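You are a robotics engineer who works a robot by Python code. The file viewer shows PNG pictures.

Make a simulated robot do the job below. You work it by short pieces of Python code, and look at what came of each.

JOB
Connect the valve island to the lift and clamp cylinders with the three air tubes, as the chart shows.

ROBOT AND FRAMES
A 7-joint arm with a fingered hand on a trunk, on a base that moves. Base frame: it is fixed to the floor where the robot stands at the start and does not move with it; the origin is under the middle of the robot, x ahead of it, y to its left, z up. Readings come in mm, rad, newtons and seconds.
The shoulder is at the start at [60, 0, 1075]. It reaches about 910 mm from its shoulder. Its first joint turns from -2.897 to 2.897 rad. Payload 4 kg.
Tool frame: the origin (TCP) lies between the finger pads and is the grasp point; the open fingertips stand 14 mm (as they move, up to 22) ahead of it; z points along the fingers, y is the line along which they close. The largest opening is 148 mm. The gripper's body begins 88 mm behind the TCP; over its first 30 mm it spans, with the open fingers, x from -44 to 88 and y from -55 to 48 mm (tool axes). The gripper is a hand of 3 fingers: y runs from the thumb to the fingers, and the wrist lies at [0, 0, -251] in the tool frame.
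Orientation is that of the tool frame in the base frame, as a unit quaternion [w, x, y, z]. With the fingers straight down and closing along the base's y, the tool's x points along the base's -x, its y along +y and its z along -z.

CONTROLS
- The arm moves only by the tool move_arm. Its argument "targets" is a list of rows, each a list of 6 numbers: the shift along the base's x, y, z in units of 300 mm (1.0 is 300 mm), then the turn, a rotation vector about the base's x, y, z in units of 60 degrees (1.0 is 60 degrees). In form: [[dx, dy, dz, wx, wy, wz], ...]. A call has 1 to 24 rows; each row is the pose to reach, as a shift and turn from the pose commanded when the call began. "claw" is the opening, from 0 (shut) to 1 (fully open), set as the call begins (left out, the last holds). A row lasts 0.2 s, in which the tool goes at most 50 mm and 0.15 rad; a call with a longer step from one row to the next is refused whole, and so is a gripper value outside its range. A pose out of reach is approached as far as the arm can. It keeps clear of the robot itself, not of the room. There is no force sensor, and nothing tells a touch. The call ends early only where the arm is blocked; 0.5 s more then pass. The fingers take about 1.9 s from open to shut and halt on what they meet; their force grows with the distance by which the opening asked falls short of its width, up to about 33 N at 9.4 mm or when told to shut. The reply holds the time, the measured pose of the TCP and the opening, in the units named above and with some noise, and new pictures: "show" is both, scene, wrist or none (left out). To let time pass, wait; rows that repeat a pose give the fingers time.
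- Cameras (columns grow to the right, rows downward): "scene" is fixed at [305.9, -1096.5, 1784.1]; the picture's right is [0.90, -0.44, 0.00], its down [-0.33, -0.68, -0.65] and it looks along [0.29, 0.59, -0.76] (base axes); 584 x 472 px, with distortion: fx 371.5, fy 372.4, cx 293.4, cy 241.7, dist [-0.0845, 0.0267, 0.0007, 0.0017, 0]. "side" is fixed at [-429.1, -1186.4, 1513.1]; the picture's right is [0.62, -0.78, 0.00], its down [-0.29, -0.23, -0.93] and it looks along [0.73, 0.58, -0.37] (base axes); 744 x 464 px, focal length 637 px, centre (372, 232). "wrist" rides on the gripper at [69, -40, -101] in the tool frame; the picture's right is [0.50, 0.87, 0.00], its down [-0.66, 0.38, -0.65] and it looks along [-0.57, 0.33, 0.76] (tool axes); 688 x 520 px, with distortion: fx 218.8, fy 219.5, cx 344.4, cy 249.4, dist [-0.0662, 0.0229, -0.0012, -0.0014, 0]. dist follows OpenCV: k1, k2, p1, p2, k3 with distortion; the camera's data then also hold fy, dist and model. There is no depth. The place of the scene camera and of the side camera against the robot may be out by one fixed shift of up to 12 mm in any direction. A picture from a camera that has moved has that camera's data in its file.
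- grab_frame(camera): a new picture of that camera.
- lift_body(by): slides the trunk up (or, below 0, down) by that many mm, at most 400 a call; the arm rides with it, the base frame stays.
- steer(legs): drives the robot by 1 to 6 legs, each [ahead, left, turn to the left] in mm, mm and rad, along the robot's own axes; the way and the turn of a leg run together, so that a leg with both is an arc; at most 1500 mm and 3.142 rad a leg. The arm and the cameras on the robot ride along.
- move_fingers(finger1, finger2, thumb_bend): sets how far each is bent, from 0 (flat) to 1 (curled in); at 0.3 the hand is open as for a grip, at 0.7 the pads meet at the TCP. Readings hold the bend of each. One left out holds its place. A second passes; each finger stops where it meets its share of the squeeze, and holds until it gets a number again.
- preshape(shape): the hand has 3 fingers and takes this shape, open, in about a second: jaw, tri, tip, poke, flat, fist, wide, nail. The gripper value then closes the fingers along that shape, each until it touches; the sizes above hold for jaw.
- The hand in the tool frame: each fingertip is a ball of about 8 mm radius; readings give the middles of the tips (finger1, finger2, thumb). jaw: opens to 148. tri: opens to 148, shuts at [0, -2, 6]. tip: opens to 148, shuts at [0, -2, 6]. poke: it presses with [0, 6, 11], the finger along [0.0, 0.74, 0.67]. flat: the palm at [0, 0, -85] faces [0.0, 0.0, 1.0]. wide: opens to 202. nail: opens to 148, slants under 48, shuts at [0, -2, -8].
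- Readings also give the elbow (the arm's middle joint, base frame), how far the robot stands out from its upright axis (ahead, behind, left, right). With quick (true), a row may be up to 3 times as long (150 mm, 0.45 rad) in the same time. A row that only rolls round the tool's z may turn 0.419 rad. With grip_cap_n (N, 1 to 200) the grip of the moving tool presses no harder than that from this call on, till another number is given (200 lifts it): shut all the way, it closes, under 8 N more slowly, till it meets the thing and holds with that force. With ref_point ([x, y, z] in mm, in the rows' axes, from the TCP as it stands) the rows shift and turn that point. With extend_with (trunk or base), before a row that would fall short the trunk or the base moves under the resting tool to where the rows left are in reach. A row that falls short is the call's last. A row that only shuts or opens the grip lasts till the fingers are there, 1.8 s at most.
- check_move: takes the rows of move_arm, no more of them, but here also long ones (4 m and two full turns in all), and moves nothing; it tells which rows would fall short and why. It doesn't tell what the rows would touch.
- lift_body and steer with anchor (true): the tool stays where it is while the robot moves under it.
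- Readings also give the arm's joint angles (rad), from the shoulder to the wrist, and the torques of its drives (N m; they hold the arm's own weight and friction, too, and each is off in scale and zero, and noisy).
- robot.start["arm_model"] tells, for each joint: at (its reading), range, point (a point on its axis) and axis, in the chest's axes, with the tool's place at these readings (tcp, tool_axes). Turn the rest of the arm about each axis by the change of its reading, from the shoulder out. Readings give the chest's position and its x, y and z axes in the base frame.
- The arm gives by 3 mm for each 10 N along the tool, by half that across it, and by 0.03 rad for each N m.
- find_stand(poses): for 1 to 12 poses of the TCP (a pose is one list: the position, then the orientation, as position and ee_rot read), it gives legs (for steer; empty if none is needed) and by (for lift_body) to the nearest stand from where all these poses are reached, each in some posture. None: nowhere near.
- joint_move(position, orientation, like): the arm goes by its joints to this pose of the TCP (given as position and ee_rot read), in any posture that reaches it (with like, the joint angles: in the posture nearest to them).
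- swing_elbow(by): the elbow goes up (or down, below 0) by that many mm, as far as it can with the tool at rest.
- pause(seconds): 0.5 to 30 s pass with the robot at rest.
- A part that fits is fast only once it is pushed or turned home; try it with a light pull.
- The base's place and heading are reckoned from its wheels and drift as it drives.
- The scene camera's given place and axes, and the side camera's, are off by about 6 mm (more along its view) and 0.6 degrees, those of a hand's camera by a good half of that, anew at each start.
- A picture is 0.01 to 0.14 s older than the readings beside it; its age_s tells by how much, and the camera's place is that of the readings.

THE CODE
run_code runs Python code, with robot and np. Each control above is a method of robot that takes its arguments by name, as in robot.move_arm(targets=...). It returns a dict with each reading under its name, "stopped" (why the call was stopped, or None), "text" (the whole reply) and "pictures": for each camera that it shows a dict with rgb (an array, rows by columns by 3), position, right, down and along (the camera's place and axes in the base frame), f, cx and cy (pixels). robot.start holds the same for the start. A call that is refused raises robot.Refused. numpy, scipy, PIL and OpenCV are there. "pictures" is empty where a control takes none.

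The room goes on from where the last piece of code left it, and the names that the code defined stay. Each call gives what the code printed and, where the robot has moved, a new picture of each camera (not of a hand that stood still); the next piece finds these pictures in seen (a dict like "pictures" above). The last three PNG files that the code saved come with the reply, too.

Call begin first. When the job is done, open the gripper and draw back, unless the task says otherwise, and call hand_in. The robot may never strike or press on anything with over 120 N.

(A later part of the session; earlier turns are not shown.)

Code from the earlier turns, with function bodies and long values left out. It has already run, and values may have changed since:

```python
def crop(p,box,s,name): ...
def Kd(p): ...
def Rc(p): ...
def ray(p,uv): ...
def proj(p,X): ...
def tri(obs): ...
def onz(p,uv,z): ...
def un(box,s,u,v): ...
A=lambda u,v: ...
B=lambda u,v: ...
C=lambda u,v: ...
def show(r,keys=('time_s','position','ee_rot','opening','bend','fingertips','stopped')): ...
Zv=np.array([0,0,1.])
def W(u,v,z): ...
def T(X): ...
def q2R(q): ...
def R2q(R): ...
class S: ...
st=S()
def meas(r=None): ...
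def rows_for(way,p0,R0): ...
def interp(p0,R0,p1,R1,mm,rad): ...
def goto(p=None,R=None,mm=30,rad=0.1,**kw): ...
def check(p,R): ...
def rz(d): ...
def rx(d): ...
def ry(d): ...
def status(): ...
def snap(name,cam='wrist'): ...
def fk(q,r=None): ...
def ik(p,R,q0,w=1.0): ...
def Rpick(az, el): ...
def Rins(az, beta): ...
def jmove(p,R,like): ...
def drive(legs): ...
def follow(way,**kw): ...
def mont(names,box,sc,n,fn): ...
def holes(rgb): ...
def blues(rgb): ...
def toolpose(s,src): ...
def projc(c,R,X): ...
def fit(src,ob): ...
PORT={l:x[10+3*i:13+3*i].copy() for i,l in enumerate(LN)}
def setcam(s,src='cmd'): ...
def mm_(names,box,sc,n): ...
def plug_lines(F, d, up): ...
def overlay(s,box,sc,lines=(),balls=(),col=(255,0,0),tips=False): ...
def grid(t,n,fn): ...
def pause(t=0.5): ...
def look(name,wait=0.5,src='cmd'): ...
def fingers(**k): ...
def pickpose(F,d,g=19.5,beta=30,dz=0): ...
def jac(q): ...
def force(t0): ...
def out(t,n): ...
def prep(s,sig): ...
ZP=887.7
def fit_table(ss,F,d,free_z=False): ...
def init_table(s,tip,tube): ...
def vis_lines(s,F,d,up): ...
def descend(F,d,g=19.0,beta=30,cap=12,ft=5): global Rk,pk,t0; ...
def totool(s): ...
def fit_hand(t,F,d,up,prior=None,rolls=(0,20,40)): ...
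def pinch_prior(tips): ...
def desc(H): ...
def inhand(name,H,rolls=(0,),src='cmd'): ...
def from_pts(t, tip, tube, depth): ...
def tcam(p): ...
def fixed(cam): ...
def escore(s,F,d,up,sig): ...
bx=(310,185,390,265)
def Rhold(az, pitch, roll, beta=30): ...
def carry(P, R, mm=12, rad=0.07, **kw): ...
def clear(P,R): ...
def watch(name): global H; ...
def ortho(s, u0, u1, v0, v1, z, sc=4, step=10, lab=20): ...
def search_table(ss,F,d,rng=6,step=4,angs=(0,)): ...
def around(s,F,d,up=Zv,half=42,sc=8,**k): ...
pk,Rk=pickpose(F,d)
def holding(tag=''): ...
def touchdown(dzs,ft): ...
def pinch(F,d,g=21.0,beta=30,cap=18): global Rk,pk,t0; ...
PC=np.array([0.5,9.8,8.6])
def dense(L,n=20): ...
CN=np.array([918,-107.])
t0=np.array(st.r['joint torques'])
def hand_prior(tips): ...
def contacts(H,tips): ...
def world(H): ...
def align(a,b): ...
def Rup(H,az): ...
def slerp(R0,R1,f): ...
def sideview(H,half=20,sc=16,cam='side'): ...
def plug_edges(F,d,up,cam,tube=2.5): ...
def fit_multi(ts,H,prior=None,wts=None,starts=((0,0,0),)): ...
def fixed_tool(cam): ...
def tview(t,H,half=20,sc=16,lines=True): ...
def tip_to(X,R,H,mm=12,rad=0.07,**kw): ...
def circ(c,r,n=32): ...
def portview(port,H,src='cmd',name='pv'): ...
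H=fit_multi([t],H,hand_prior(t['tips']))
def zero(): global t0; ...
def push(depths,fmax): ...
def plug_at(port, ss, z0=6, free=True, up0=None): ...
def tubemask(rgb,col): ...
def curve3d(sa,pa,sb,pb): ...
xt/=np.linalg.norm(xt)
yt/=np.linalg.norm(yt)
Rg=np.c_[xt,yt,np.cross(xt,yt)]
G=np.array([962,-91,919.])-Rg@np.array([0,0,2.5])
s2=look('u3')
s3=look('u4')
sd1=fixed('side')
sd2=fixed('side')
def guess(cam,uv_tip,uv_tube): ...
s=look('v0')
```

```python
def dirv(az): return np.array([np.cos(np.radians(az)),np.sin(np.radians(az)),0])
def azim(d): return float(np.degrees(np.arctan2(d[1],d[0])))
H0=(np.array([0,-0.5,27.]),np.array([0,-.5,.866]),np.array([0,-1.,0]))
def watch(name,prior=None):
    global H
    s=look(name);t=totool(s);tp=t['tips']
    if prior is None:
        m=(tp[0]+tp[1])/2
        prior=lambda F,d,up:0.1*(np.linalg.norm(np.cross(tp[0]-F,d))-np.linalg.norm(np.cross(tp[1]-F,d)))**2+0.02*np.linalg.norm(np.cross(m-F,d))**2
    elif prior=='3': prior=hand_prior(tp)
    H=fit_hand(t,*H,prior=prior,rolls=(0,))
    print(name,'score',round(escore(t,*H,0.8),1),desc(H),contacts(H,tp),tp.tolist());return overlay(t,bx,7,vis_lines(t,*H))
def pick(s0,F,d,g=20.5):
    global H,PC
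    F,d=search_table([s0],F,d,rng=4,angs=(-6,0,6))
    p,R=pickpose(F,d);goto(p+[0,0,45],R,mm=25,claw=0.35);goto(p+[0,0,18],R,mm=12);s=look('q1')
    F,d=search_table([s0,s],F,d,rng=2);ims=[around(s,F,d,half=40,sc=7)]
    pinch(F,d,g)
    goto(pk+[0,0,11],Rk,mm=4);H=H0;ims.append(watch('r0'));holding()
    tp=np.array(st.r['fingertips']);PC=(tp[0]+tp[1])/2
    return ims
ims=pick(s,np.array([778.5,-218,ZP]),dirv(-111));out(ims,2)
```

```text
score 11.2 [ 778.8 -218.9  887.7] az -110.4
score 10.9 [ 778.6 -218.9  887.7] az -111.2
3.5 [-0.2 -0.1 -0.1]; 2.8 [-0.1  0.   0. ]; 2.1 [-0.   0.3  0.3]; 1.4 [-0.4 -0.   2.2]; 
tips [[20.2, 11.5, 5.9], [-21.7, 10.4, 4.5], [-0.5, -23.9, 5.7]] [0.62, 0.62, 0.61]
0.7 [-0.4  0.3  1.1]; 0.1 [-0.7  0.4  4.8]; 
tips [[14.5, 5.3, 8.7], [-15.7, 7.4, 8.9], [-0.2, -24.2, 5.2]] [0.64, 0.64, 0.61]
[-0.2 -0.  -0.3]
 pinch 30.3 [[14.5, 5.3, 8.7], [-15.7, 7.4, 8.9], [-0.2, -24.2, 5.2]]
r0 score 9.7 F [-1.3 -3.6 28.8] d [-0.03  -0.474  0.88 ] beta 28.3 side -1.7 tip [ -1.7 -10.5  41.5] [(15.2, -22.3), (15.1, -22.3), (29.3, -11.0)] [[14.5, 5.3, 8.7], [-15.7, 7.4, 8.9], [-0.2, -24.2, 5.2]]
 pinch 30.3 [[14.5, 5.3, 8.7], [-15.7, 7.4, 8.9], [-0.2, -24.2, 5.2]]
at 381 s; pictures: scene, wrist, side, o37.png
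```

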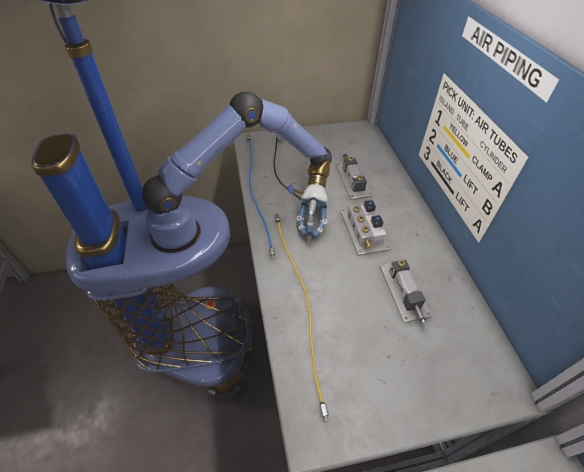

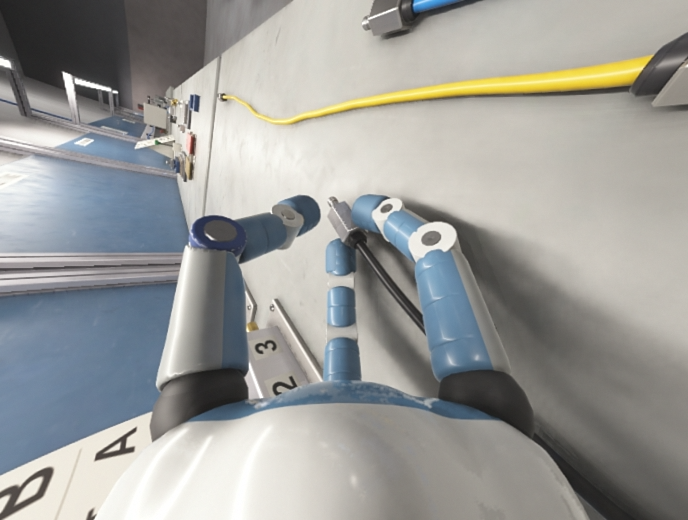

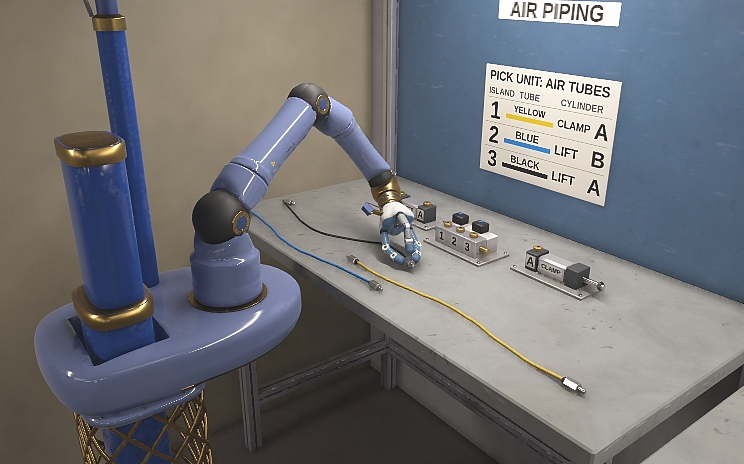

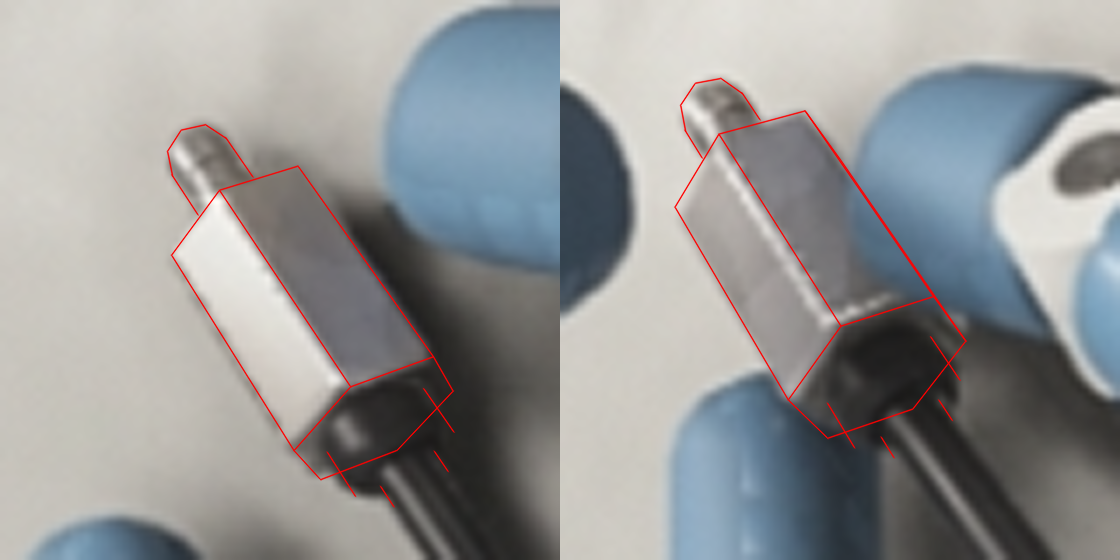

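```python
def cradle(CN,az,thumb=0.665):
    global t0,H,PC
    dd=dirv(az);R=Rpick(az,30)
    carry(np.r_[CN,901]-dd*35,R,mm=10);carry(np.r_[CN,901]-dd*1.0,R,mm=8);zero()
    fingers(thumb_bend=thumb)
    for z in np.arange(897,886,-1.):
        carry(np.r_[CN,z]-dd*1.0,R);pause();f=force(t0);tp=np.array(st.r['fingertips']);w=np.linalg.norm(tp[0]-tp[1]);print(z,f.round(1),w.round(1),end='; ')
        if f[2]>12 or (w<27.3 and z<894): break
    print();ims=[overlay(look('tmp'),bx,7,tips=True)]
    carry(np.r_[CN,902]-dd*2,R,mm=5);carry(np.r_[CN,915]-dd*60,R,mm=10)
    H=(np.array([0,-7,25.]),np.array([0,-.45,.89]),np.array([0,-1.,0]))
    ims.append(watch('r5','3'));return ims
carry((830,-150,900),Rpick(-80,30),mm=10);holding()
carry((870,-95,900),Rpick(-55,30),mm=10);holding()
ims=cradle(CN,-45);out(ims,2)
```

```text
pinch 28.7 [[14.3, 3.2, 10.0], [-14.4, 4.5, 10.0], [-0.2, -24.2, 5.2]]
 pinch 28.7 [[14.3, 3.2, 10.0], [-14.4, 4.5, 10.0], [-0.2, -24.2, 5.2]]
tips [[11.4, -4.0, 11.1], [-8.6, 1.0, 9.8], [0.3, -16.2, 6.5]] [0.67, 0.67, 0.65]
897.0 [-0.3  1.1  2.6] 20.8; 896.0 [-0.6  1.3  3.6] 20.6; 895.0 [-0.3  1.3  3.6] 20.6; 894.0 [0.2 1.2 4.7] 21.2; 893.0 [-0.1  1.5  4.6] 21.9; 
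r5 score 6.0 F [ -0.3 -11.1  12.7] d [-0.484 -0.74   0.467] beta 57.7 side -29.0 tip [ -7.3 -21.9  19.5] [(9.2, -7.3), (8.8, -6.1), (9.7, 1.3)] [[11.0, -10.6, 9.6], [-4.6, -1.6, 10.3], [0.0, -17.7, 5.5]]
at 397 s; pictures: scene, wrist, side, o38.png
```

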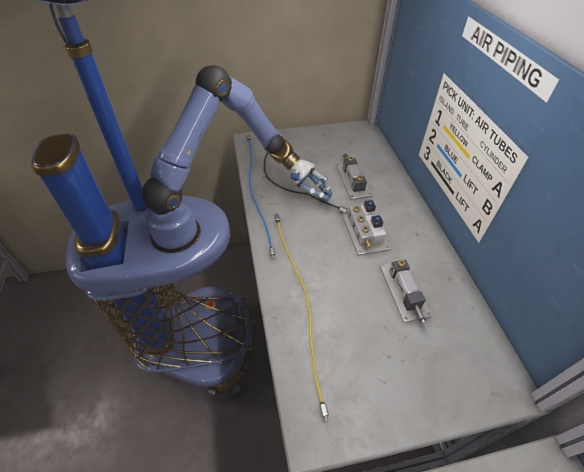

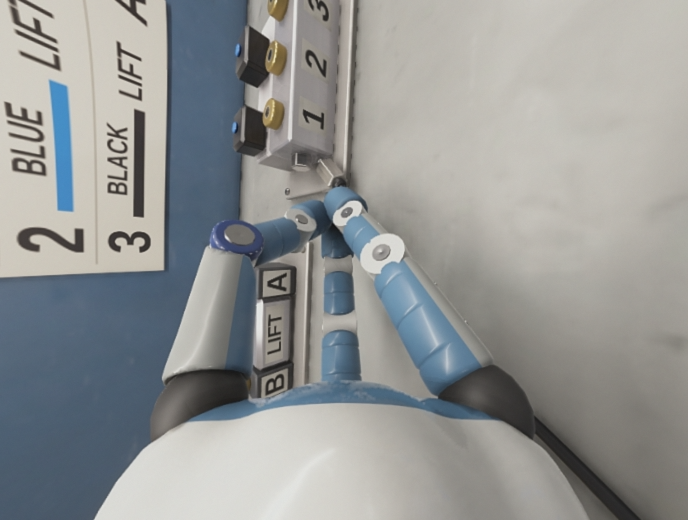

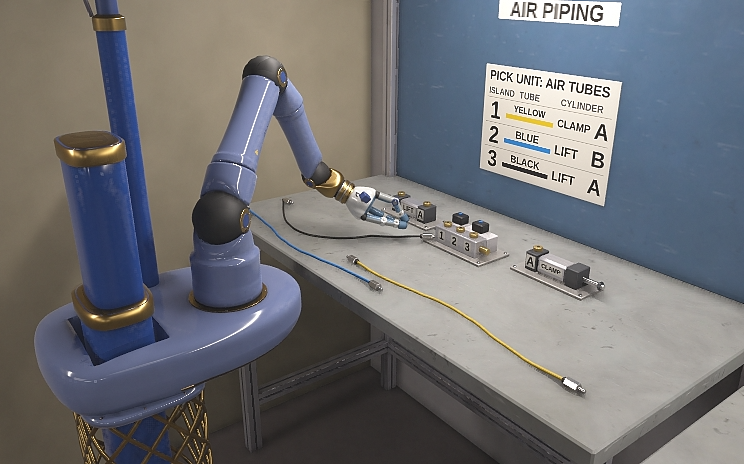

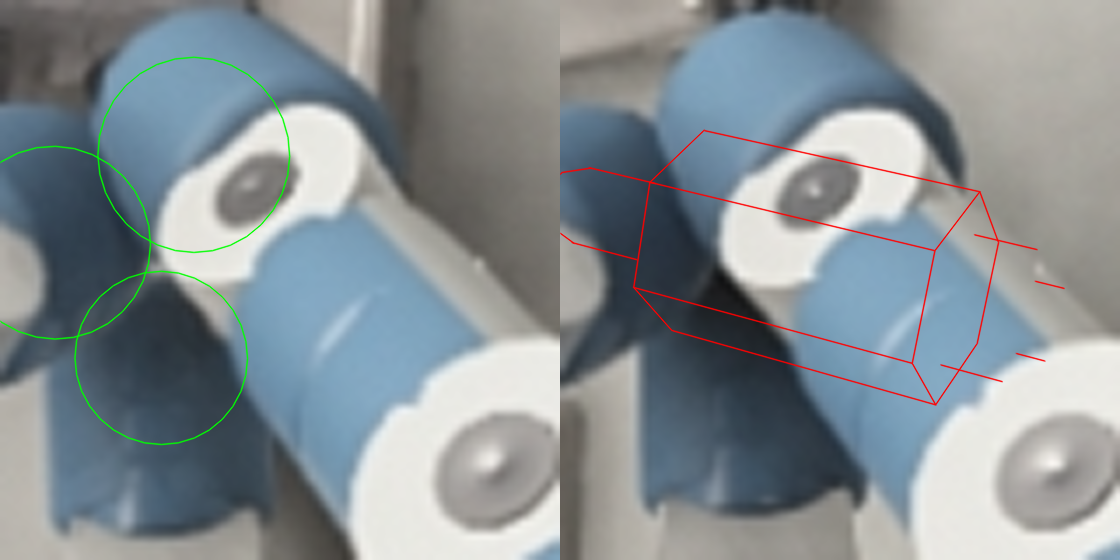

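```python
goto(st.p+[0,0,15],claw=0.4);pause(1);print(st.r['fingertips'])
goto((905,-95,945),Rpick(-45,50));s0=look('w0')
goto((905,-95,925),Rpick(-45,30));s1=look('w1')
def fit_free(ss,F,d,up=Zv,prior=None):
    return fit_multi(ss,(F,d,up),prior)
ZPs=ZP;ZP=895.8
F,d=search_table([s0,s1],np.array([930,-119,895.8]),dirv(-45),rng=8,angs=(-10,0,10));ZP=ZPs
Wp=fit_free([s0,s1],F,d);print(Wp,azim(Wp[1]))
PL=np.array([[918.5,-306,888],[918.5,-107,888],[1028,-107,888]],float)
def around2(s,Wp,extra=(),half=42,sc=8,**k):
    uv=proj(s,Wp[0]-Wp[1]*8)[0].round().astype(int);return overlay(s,(uv[0]-half,uv[1]-half,uv[0]+half,uv[1]+half),sc,vis_lines(s,*Wp)+list(extra),**k)
out([around2(s,Wp,[dense(PL)]) for s in(s0,s1)],2)
```

```text
[[32.2, 18.1, 6.6], [-32.3, 19.3, 5.2], [-0.2, -37.5, 6.5]]
score 9.8 [ 932.7 -123.1  895.8] az -42.9
   9.72 F [ 932.8 -122.7  895.6] d [ 0.742 -0.67  -0.032] beta 92.8 side 47.9 tip [ 943.6 -132.4  895.1]
(array([ 932.79446441, -122.68156436,  895.58972211]), array([ 0.74208936, -0.66952704, -0.03220127]), array([-0.00995911, -0.0590477 ,  0.99820548])) -42.057374063221204
at 402 s; pictures: scene, wrist, side, o39.png
```

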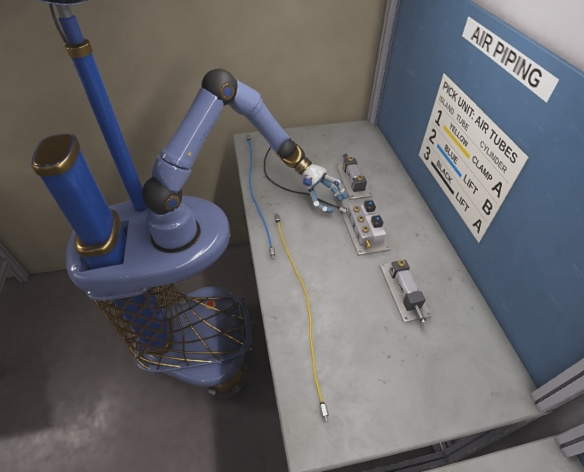

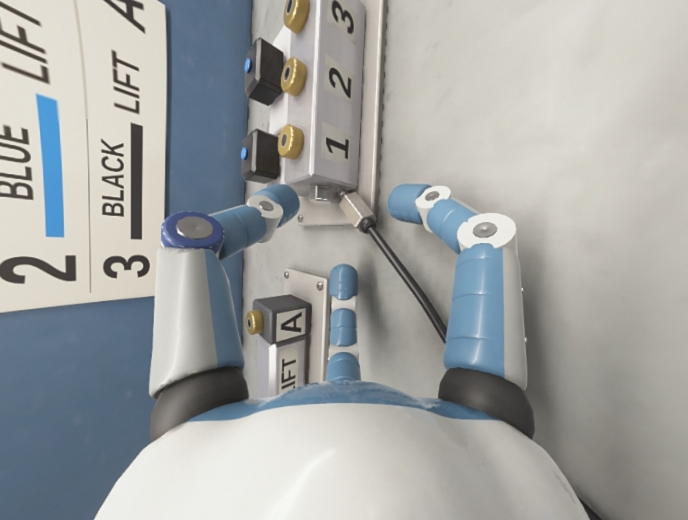

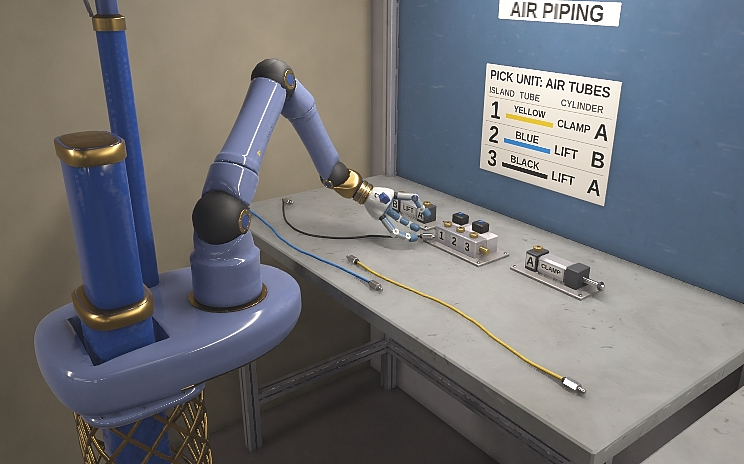

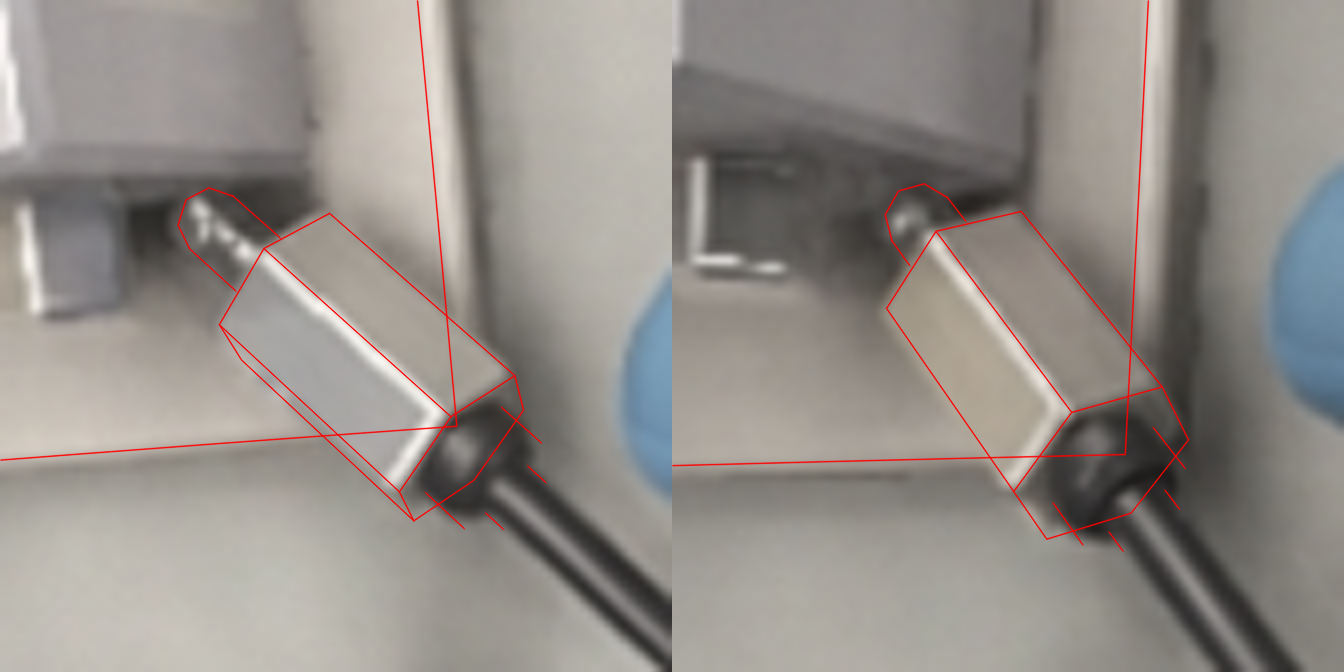

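```python
def tripose(Wp,beta=24,g=16.5,dz=2.5):
    F,d,_=Wp;R=Rpick(azim(d),beta);return F-d*g-R@np.array([0,0,6.])+[0,0,dz],R
goto(st.p+[-15,15,25]);st.r=robot.preshape(shape='tri')
pk,Rk=tripose(Wp)
goto(claw=0.21,grip_cap_n=15);pause(1)
goto(pk+[-5,5,25],Rk,mm=15);goto(pk+[0,0,12],Rk,mm=6);zero()
dz=touchdown([8,5,3,2,1,0],1.5);ims=[overlay(look('tmp'),bx,7,tips=True)]
goto(claw=0.0);pause(1.5);print(force(t0).round(1),st.r['opening'],st.r['fingertips'])
H=(Rk.T@(Wp[0]-st.p)+[0,-2,2],Rk.T@Wp[1],Rk.T@Zv);ims.append(watch('x0','3'))
goto(st.p+[-3,3,8],mm=4);ims.append(watch('x1','3'))
out(ims,3)
```

```text
8 [-0.4  0.3  0.2]; 5 [ 0.3 -0.1 -0.2]; 3 [ 0.2  0.  -0.2]; 2 [ 0.1 -0.   0.8]; 1 [0.2 0.3 2.6]; 
[-1.6  0.7 -0.3] 11.1 [[13.3, 6.7, 5.8], [-13.6, 8.0, 5.3], [0.2, -11.1, 5.3]]
x0 score 7.2 F [-0.2 -3.3 23.2] d [ 0.015 -0.362  0.932] beta 21.3 side 0.9 tip [ 0.  -8.6 36.7] [(14.1, -19.7), (13.7, -21.0), (13.7, -13.9)] [[13.3, 6.7, 5.8], [-13.6, 8.0, 5.3], [0.2, -11.1, 5.3]]
x1 score 7.6 F [ 0.2 -2.7 23. ] d [ 0.021 -0.34   0.94 ] beta 19.9 side 1.2 tip [ 0.5 -7.6 36.7] [(13.9, -19.1), (13.9, -20.6), (14.0, -13.8)] [[13.3, 6.7, 5.8], [-13.6, 8.0, 5.3], [0.2, -11.1, 5.3]]
at 422 s; pictures: scene, wrist, side, o40.png
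```

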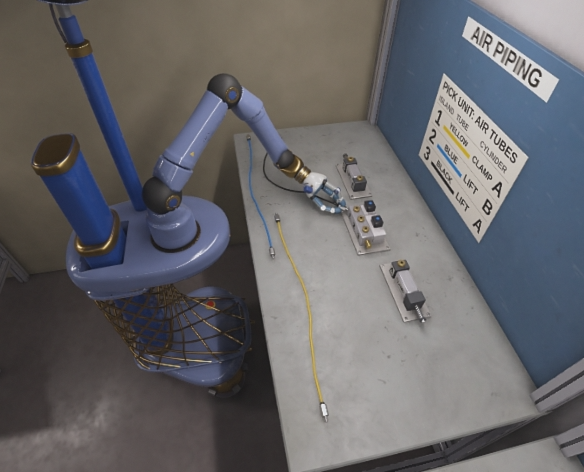

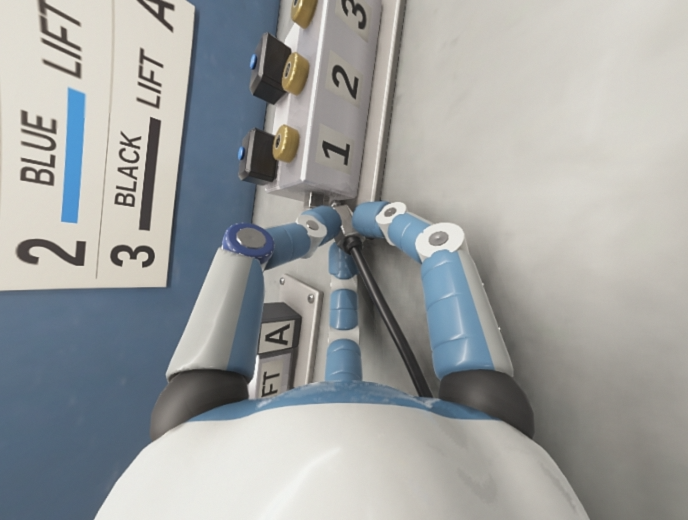

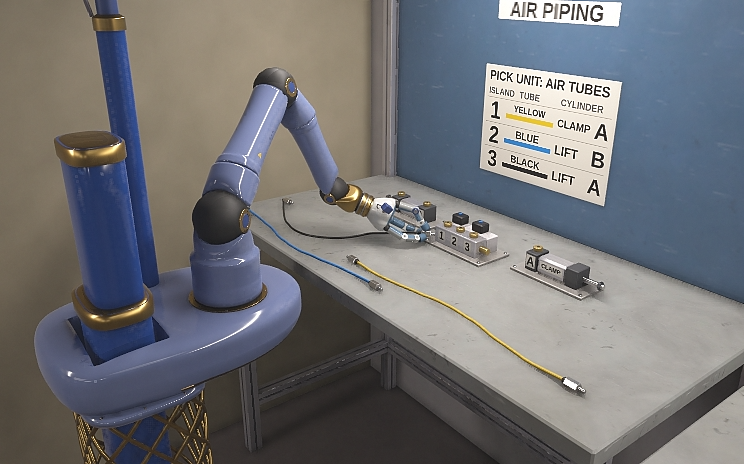

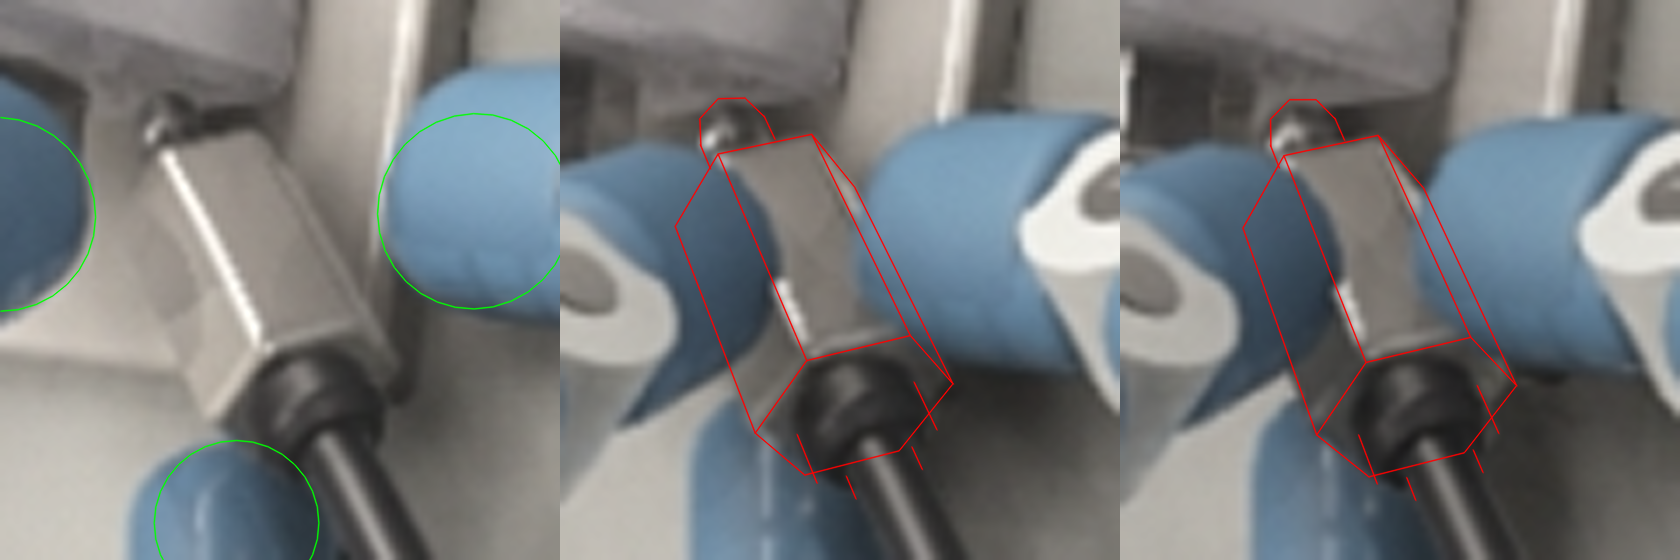

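```python
PC=np.array([0,2,6.])
def measure(Ps,starts=((0,0,0),(6,0,0),(0,6,0))):
    global H
    TS=[];SS=[]
    for P in Ps:
        if P is not None: carry(P,st.R)
        TS.append(totool(look('tmp')));SS.append(fixed_tool('side'))
    H=fit_multi(TS,H,hand_prior(TS[-1]['tips']),starts=starts)
    print(contacts(H,st.r['fingertips']),st.r['fingertips'])
    return [tview(TS[0],H,30,10),tview(TS[-1],H,30,10,False),tview(SS[-1],H,15,20)]
carry((880,-85,925),st.R,mm=10)
R0=st.R.copy();R1=Rup(H,240)
carry((870,-110,955),slerp(R0,R1,0.15));carry((860,-190,985),slerp(R0,R1,0.6));carry((840,-265,970),R1)
out(measure([None,(820,-290,970)]),3)
```

```text
8.23 F [ 0.2 -2.3 22.6] d [ 0.019 -0.332  0.943] beta 19.4 side 1.1 tip [ 0.5 -7.1 36.2]
   8.23 F [ 0.2 -2.3 22.5] d [ 0.02  -0.332  0.943] beta 19.4 side 1.2 tip [ 0.5 -7.1 36.2]
   8.23 F [ 0.2 -2.3 22.6] d [ 0.019 -0.332  0.943] beta 19.4 side 1.1 tip [ 0.5 -7.1 36.2]
[(13.2, -19.1), (12.8, -19.1), (12.9, -13.6)] [[12.2, 8.4, 5.8], [-12.0, 8.5, 6.3], [0.8, -9.9, 5.4]]
at 432 s; pictures: scene, wrist, side, o41.png
```

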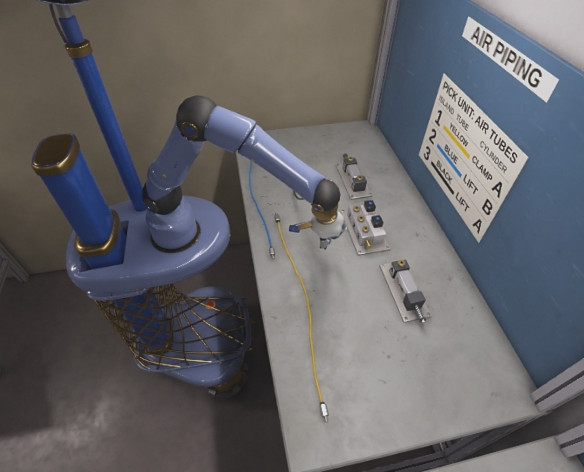

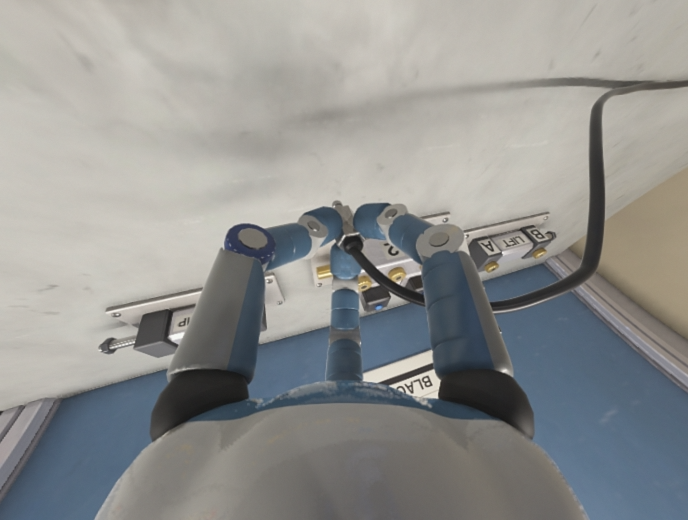

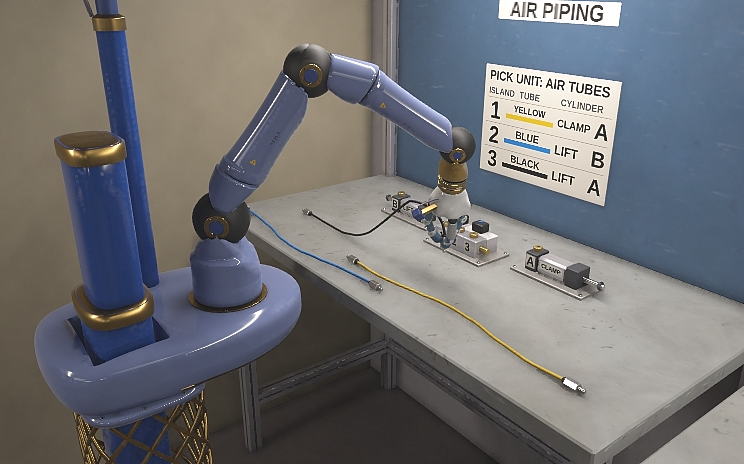

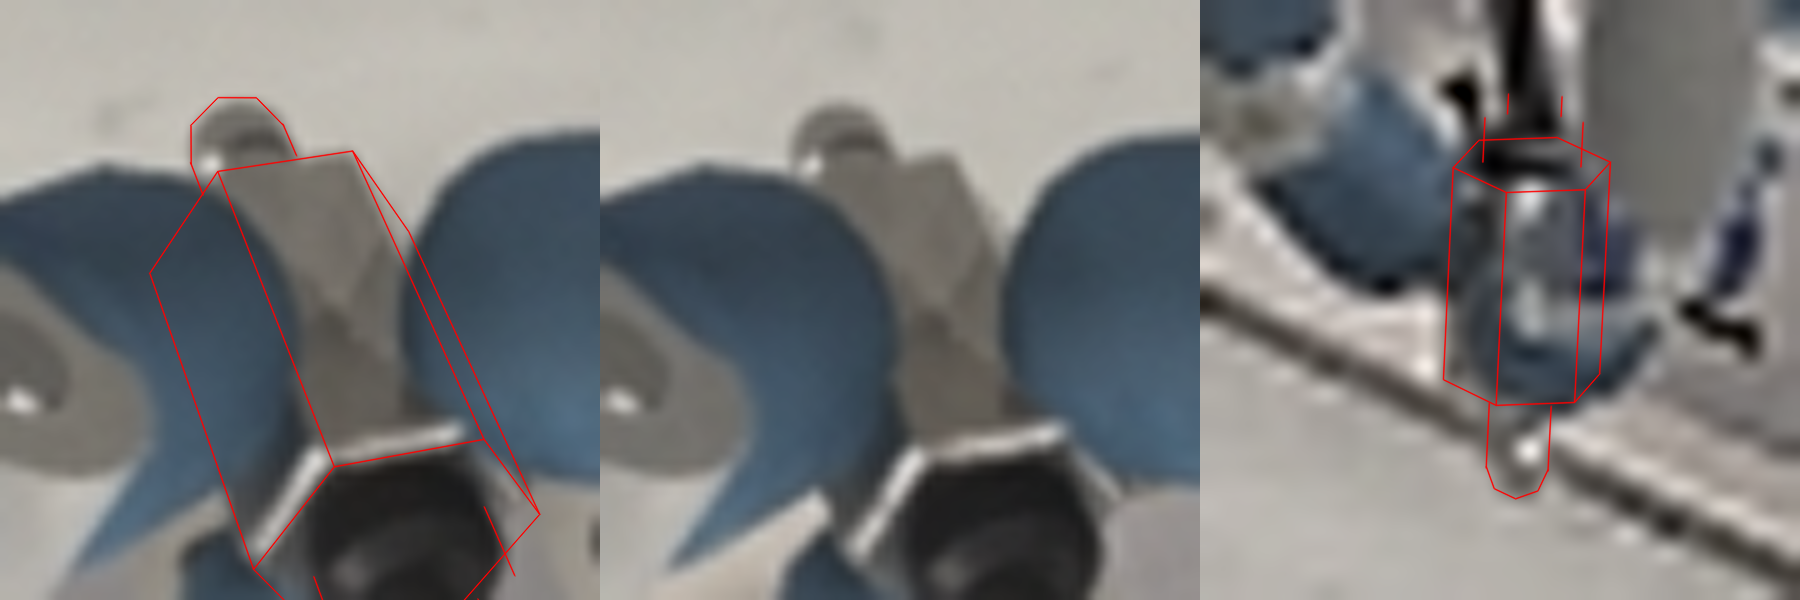

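```python
port='3';Ri=Rup(H,235)
tip_to((880,-262,975),Ri,H);tip_to(PORT[port]+[0,0,20],Ri,H);tip_to(PORT[port]+[0,0,3],Ri,H,mm=6);ims=portview(port,H)
zero();aim=PORT[port].copy()
dp=push(np.arange(0,10.1,1),9)
ims+=portview(port,H);out([ims[i] for i in(0,1,2,4,5,6)],3)
```

```text
depth 0.0 F [ 0.3  0.  -0.5] err [ 0.3  0.5 -0.1] [[12.2, 8.4, 5.8], [-13.5, 8.4, 5.9], [0.8, -9.9, 5.4]]
depth 1.0 F [-0.3 -0.2  0.6] err [-0.3  1.5 -0.2] [[12.2, 8.4, 5.8], [-13.5, 8.4, 5.9], [0.8, -9.9, 5.4]]
depth 2.0 F [-1.9 -1.  -0.3] err [-0.1  0.7 -0.2] [[12.2, 8.4, 5.8], [-13.5, 8.4, 5.9], [0.8, -9.9, 5.4]]
depth 3.0 F [-1.5 -1.   1.3] err [-0.1 -0.7  1. ] [[12.2, 8.4, 5.8], [-13.5, 8.4, 5.9], [0.8, -9.9, 5.4]]
depth 4.0 F [-1.2 -1.8  2.1] err [-0.8  0.4  0.3] [[12.2, 8.4, 5.8], [-13.5, 8.4, 5.9], [0.8, -9.9, 5.4]]
depth 5.0 F [-1.9 -1.6  3. ] err [-0.9  0.3  2.2] [[12.2, 8.4, 5.8], [-13.5, 8.4, 5.9], [0.8, -9.9, 5.4]]
depth 6.0 F [-0.8 -2.1  3.2] err [-0.8 -0.   1.3] [[12.2, 8.4, 5.8], [-11.3, 8.5, 6.2], [0.8, -9.9, 5.4]]
depth 7.0 F [-0.8 -2.2  3.5] err [-1.7  0.3  0.5] [[12.2, 8.4, 5.8], [-11.3, 8.5, 6.2], [0.8, -9.9, 5.4]]
depth 8.0 F [-1.4 -1.1  3.2] err [-1.3 -0.1  1.2] [[12.2, 8.4, 5.8], [-11.7, 7.9, 6.3], [0.8, -9.9, 5.4]]
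depth 9.0 F [-0.6 -1.1  4.2] err [-2.5  1.4  1.7] [[12.2, 8.4, 5.8], [-11.7, 7.9, 6.3], [0.8, -9.9, 5.4]]
depth 10.0 F [-0.7 -1.6  5.6] err [-2.5  1.7  2.2] [[12.2, 8.4, 5.8], [-11.7, 7.9, 6.3], [0.8, -9.9, 5.4]]
at 451 s; pictures: scene, wrist, side, o42.png
```

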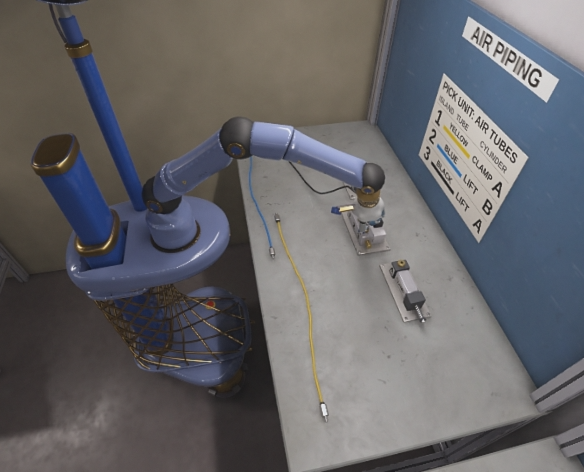

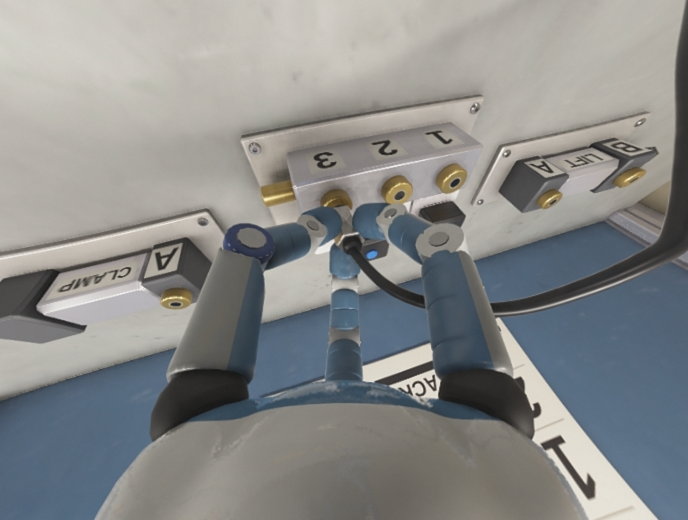

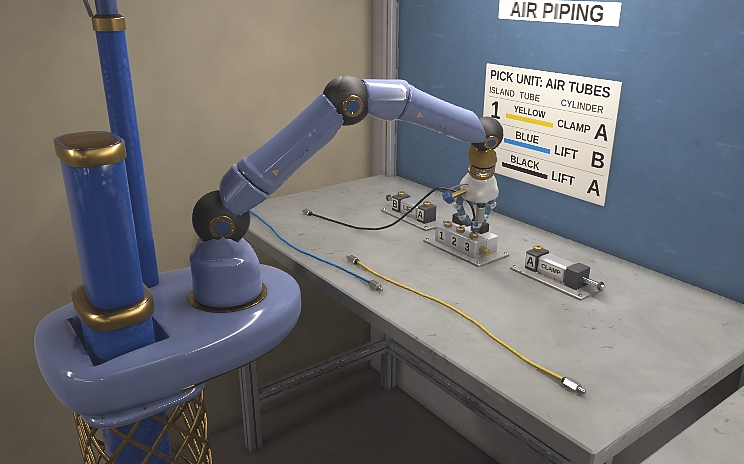

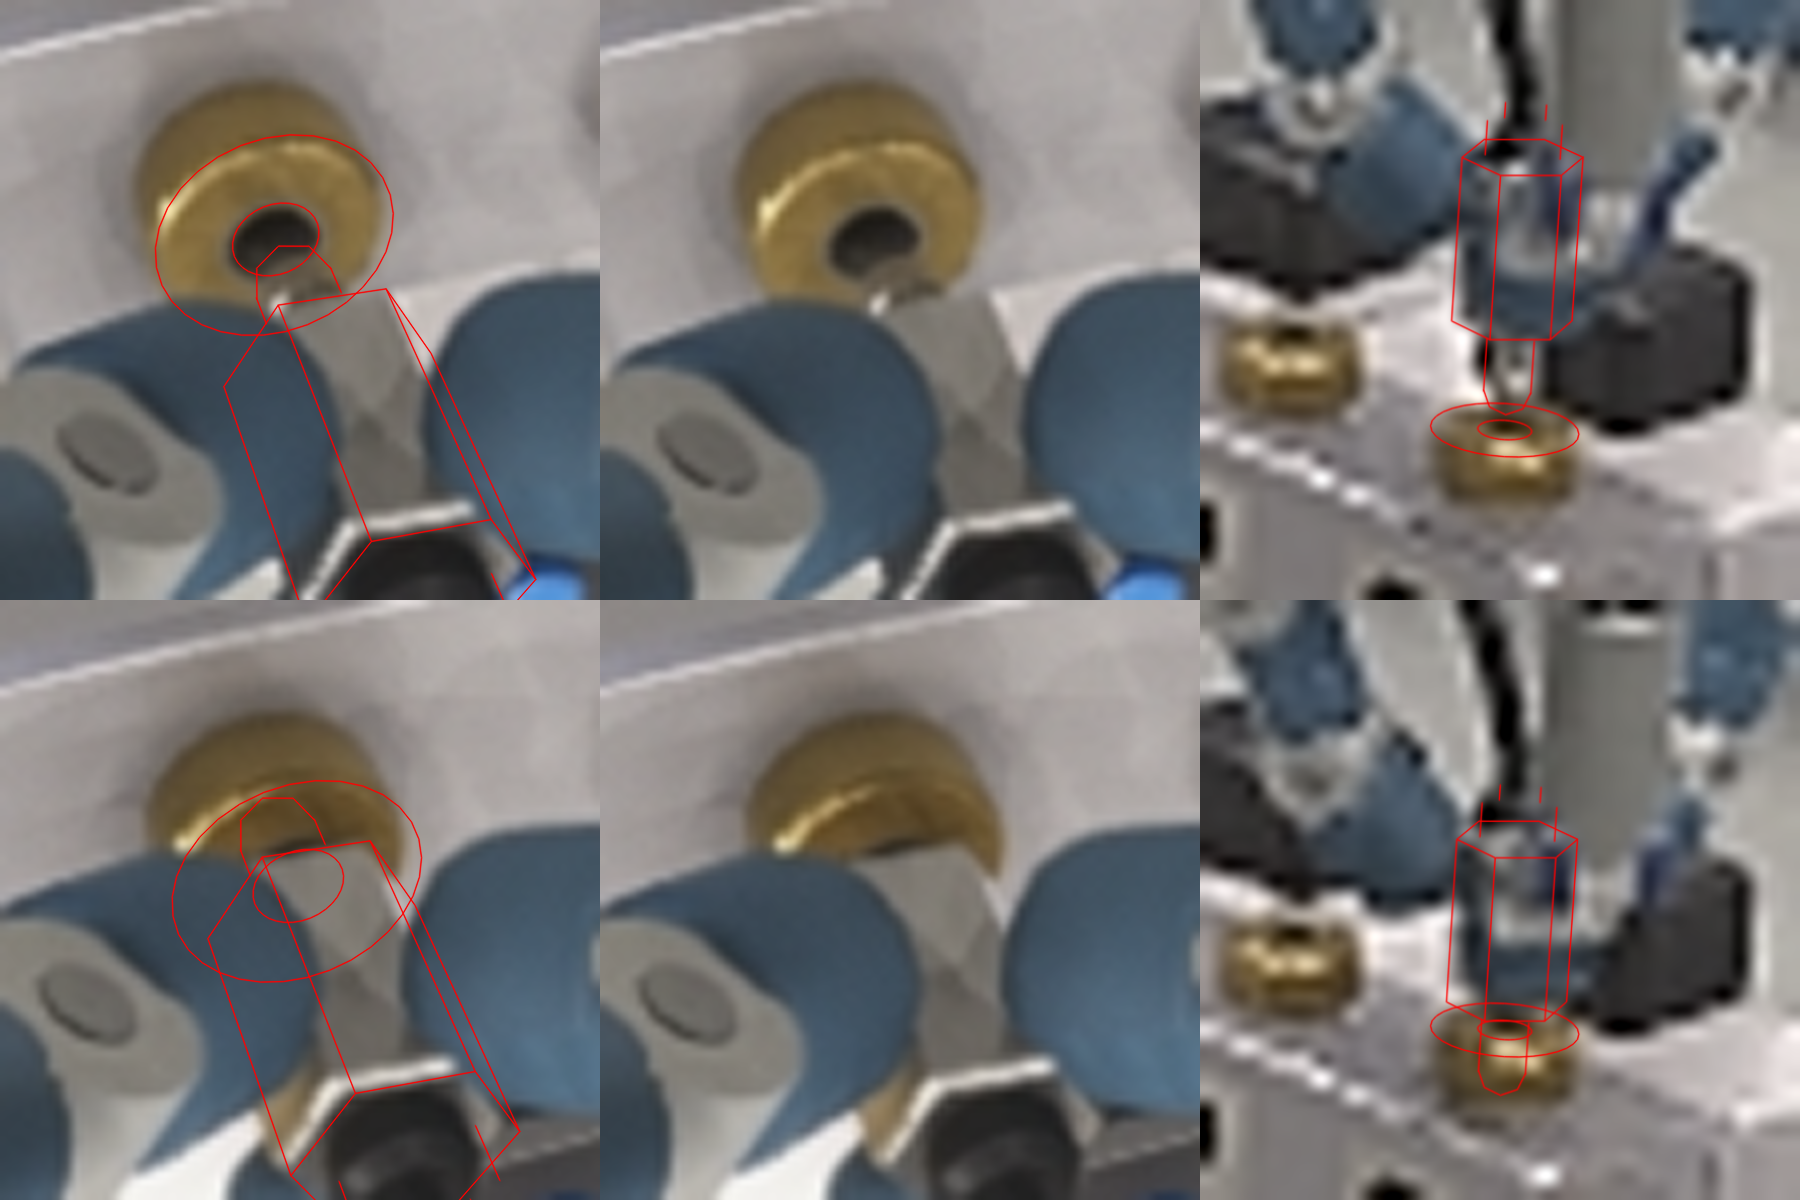

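```python
aim=aim+[-0.9,-0.7,0]
dp=push(np.arange(11,21.1,1),18)
out(portview(port,H,src='tcp'),2)
```

```text
depth 11.0 F [ 0.2 -0.3  7.4] err [0.3 1.7 3. ] [[12.2, 8.4, 5.8], [-11.7, 7.9, 6.3], [0.8, -9.9, 5.4]]
depth 12.0 F [ 0.5 -0.4  7.9] err [0.2 1.7 3.9] [[12.2, 8.4, 5.8], [-11.7, 7.9, 6.3], [0.8, -9.9, 5.4]]
depth 13.0 F [ 0.5 -0.4  9.4] err [0.1 1.6 4.5] [[12.2, 8.4, 5.8], [-11.7, 7.9, 6.3], [0.8, -9.9, 5.4]]
depth 14.0 F [ 0.6 -0.3 11. ] err [-0.   1.   4.3] [[12.3, 8.6, 5.0], [-12.3, 8.9, 6.2], [0.8, -9.9, 5.4]]
depth 15.0 F [ 0.4  0.  12. ] err [0.1 1.1 5. ] [[12.3, 8.6, 5.0], [-12.6, 8.5, 5.3], [0.8, -9.9, 5.4]]
depth 16.0 F [ 0.5 -0.1 13.5] err [-1.6  1.1  6.4] [[12.3, 8.6, 5.0], [-12.6, 8.5, 5.3], [0.8, -9.9, 5.4]]
depth 17.0 F [ 0.5 -0.1 13.9] err [-1.6  1.2  7.3] [[12.3, 8.6, 5.0], [-12.6, 8.5, 5.3], [0.8, -9.9, 5.4]]
depth 18.0 F [ 0.7  0.  15.3] err [-0.8  1.5  5.6] [[12.3, 8.6, 5.0], [-12.0, 7.8, 4.7], [0.8, -9.9, 5.4]]
depth 19.0 F [ 0.8  0.1 16.9] err [0.5 2.1 6.7] [[12.3, 8.6, 5.0], [-11.7, 8.3, 5.1], [-0.3, -10.2, 3.8]]
depth 20.0 F [ 1.1  0.2 12.5] err [-0.6  1.7  5.8] [[12.3, 8.6, 5.0], [-11.7, 8.3, 5.1], [-0.3, -10.2, 3.8]]
depth 21.0 F [ 0.5 -0.1 13.1] err [-0.5  1.7  6.5] [[12.3, 8.6, 5.0], [-12.3, 7.8, 5.6], [-0.3, -10.2, 3.8]]
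at 462 s; pictures: scene, wrist, side, o43.png
```

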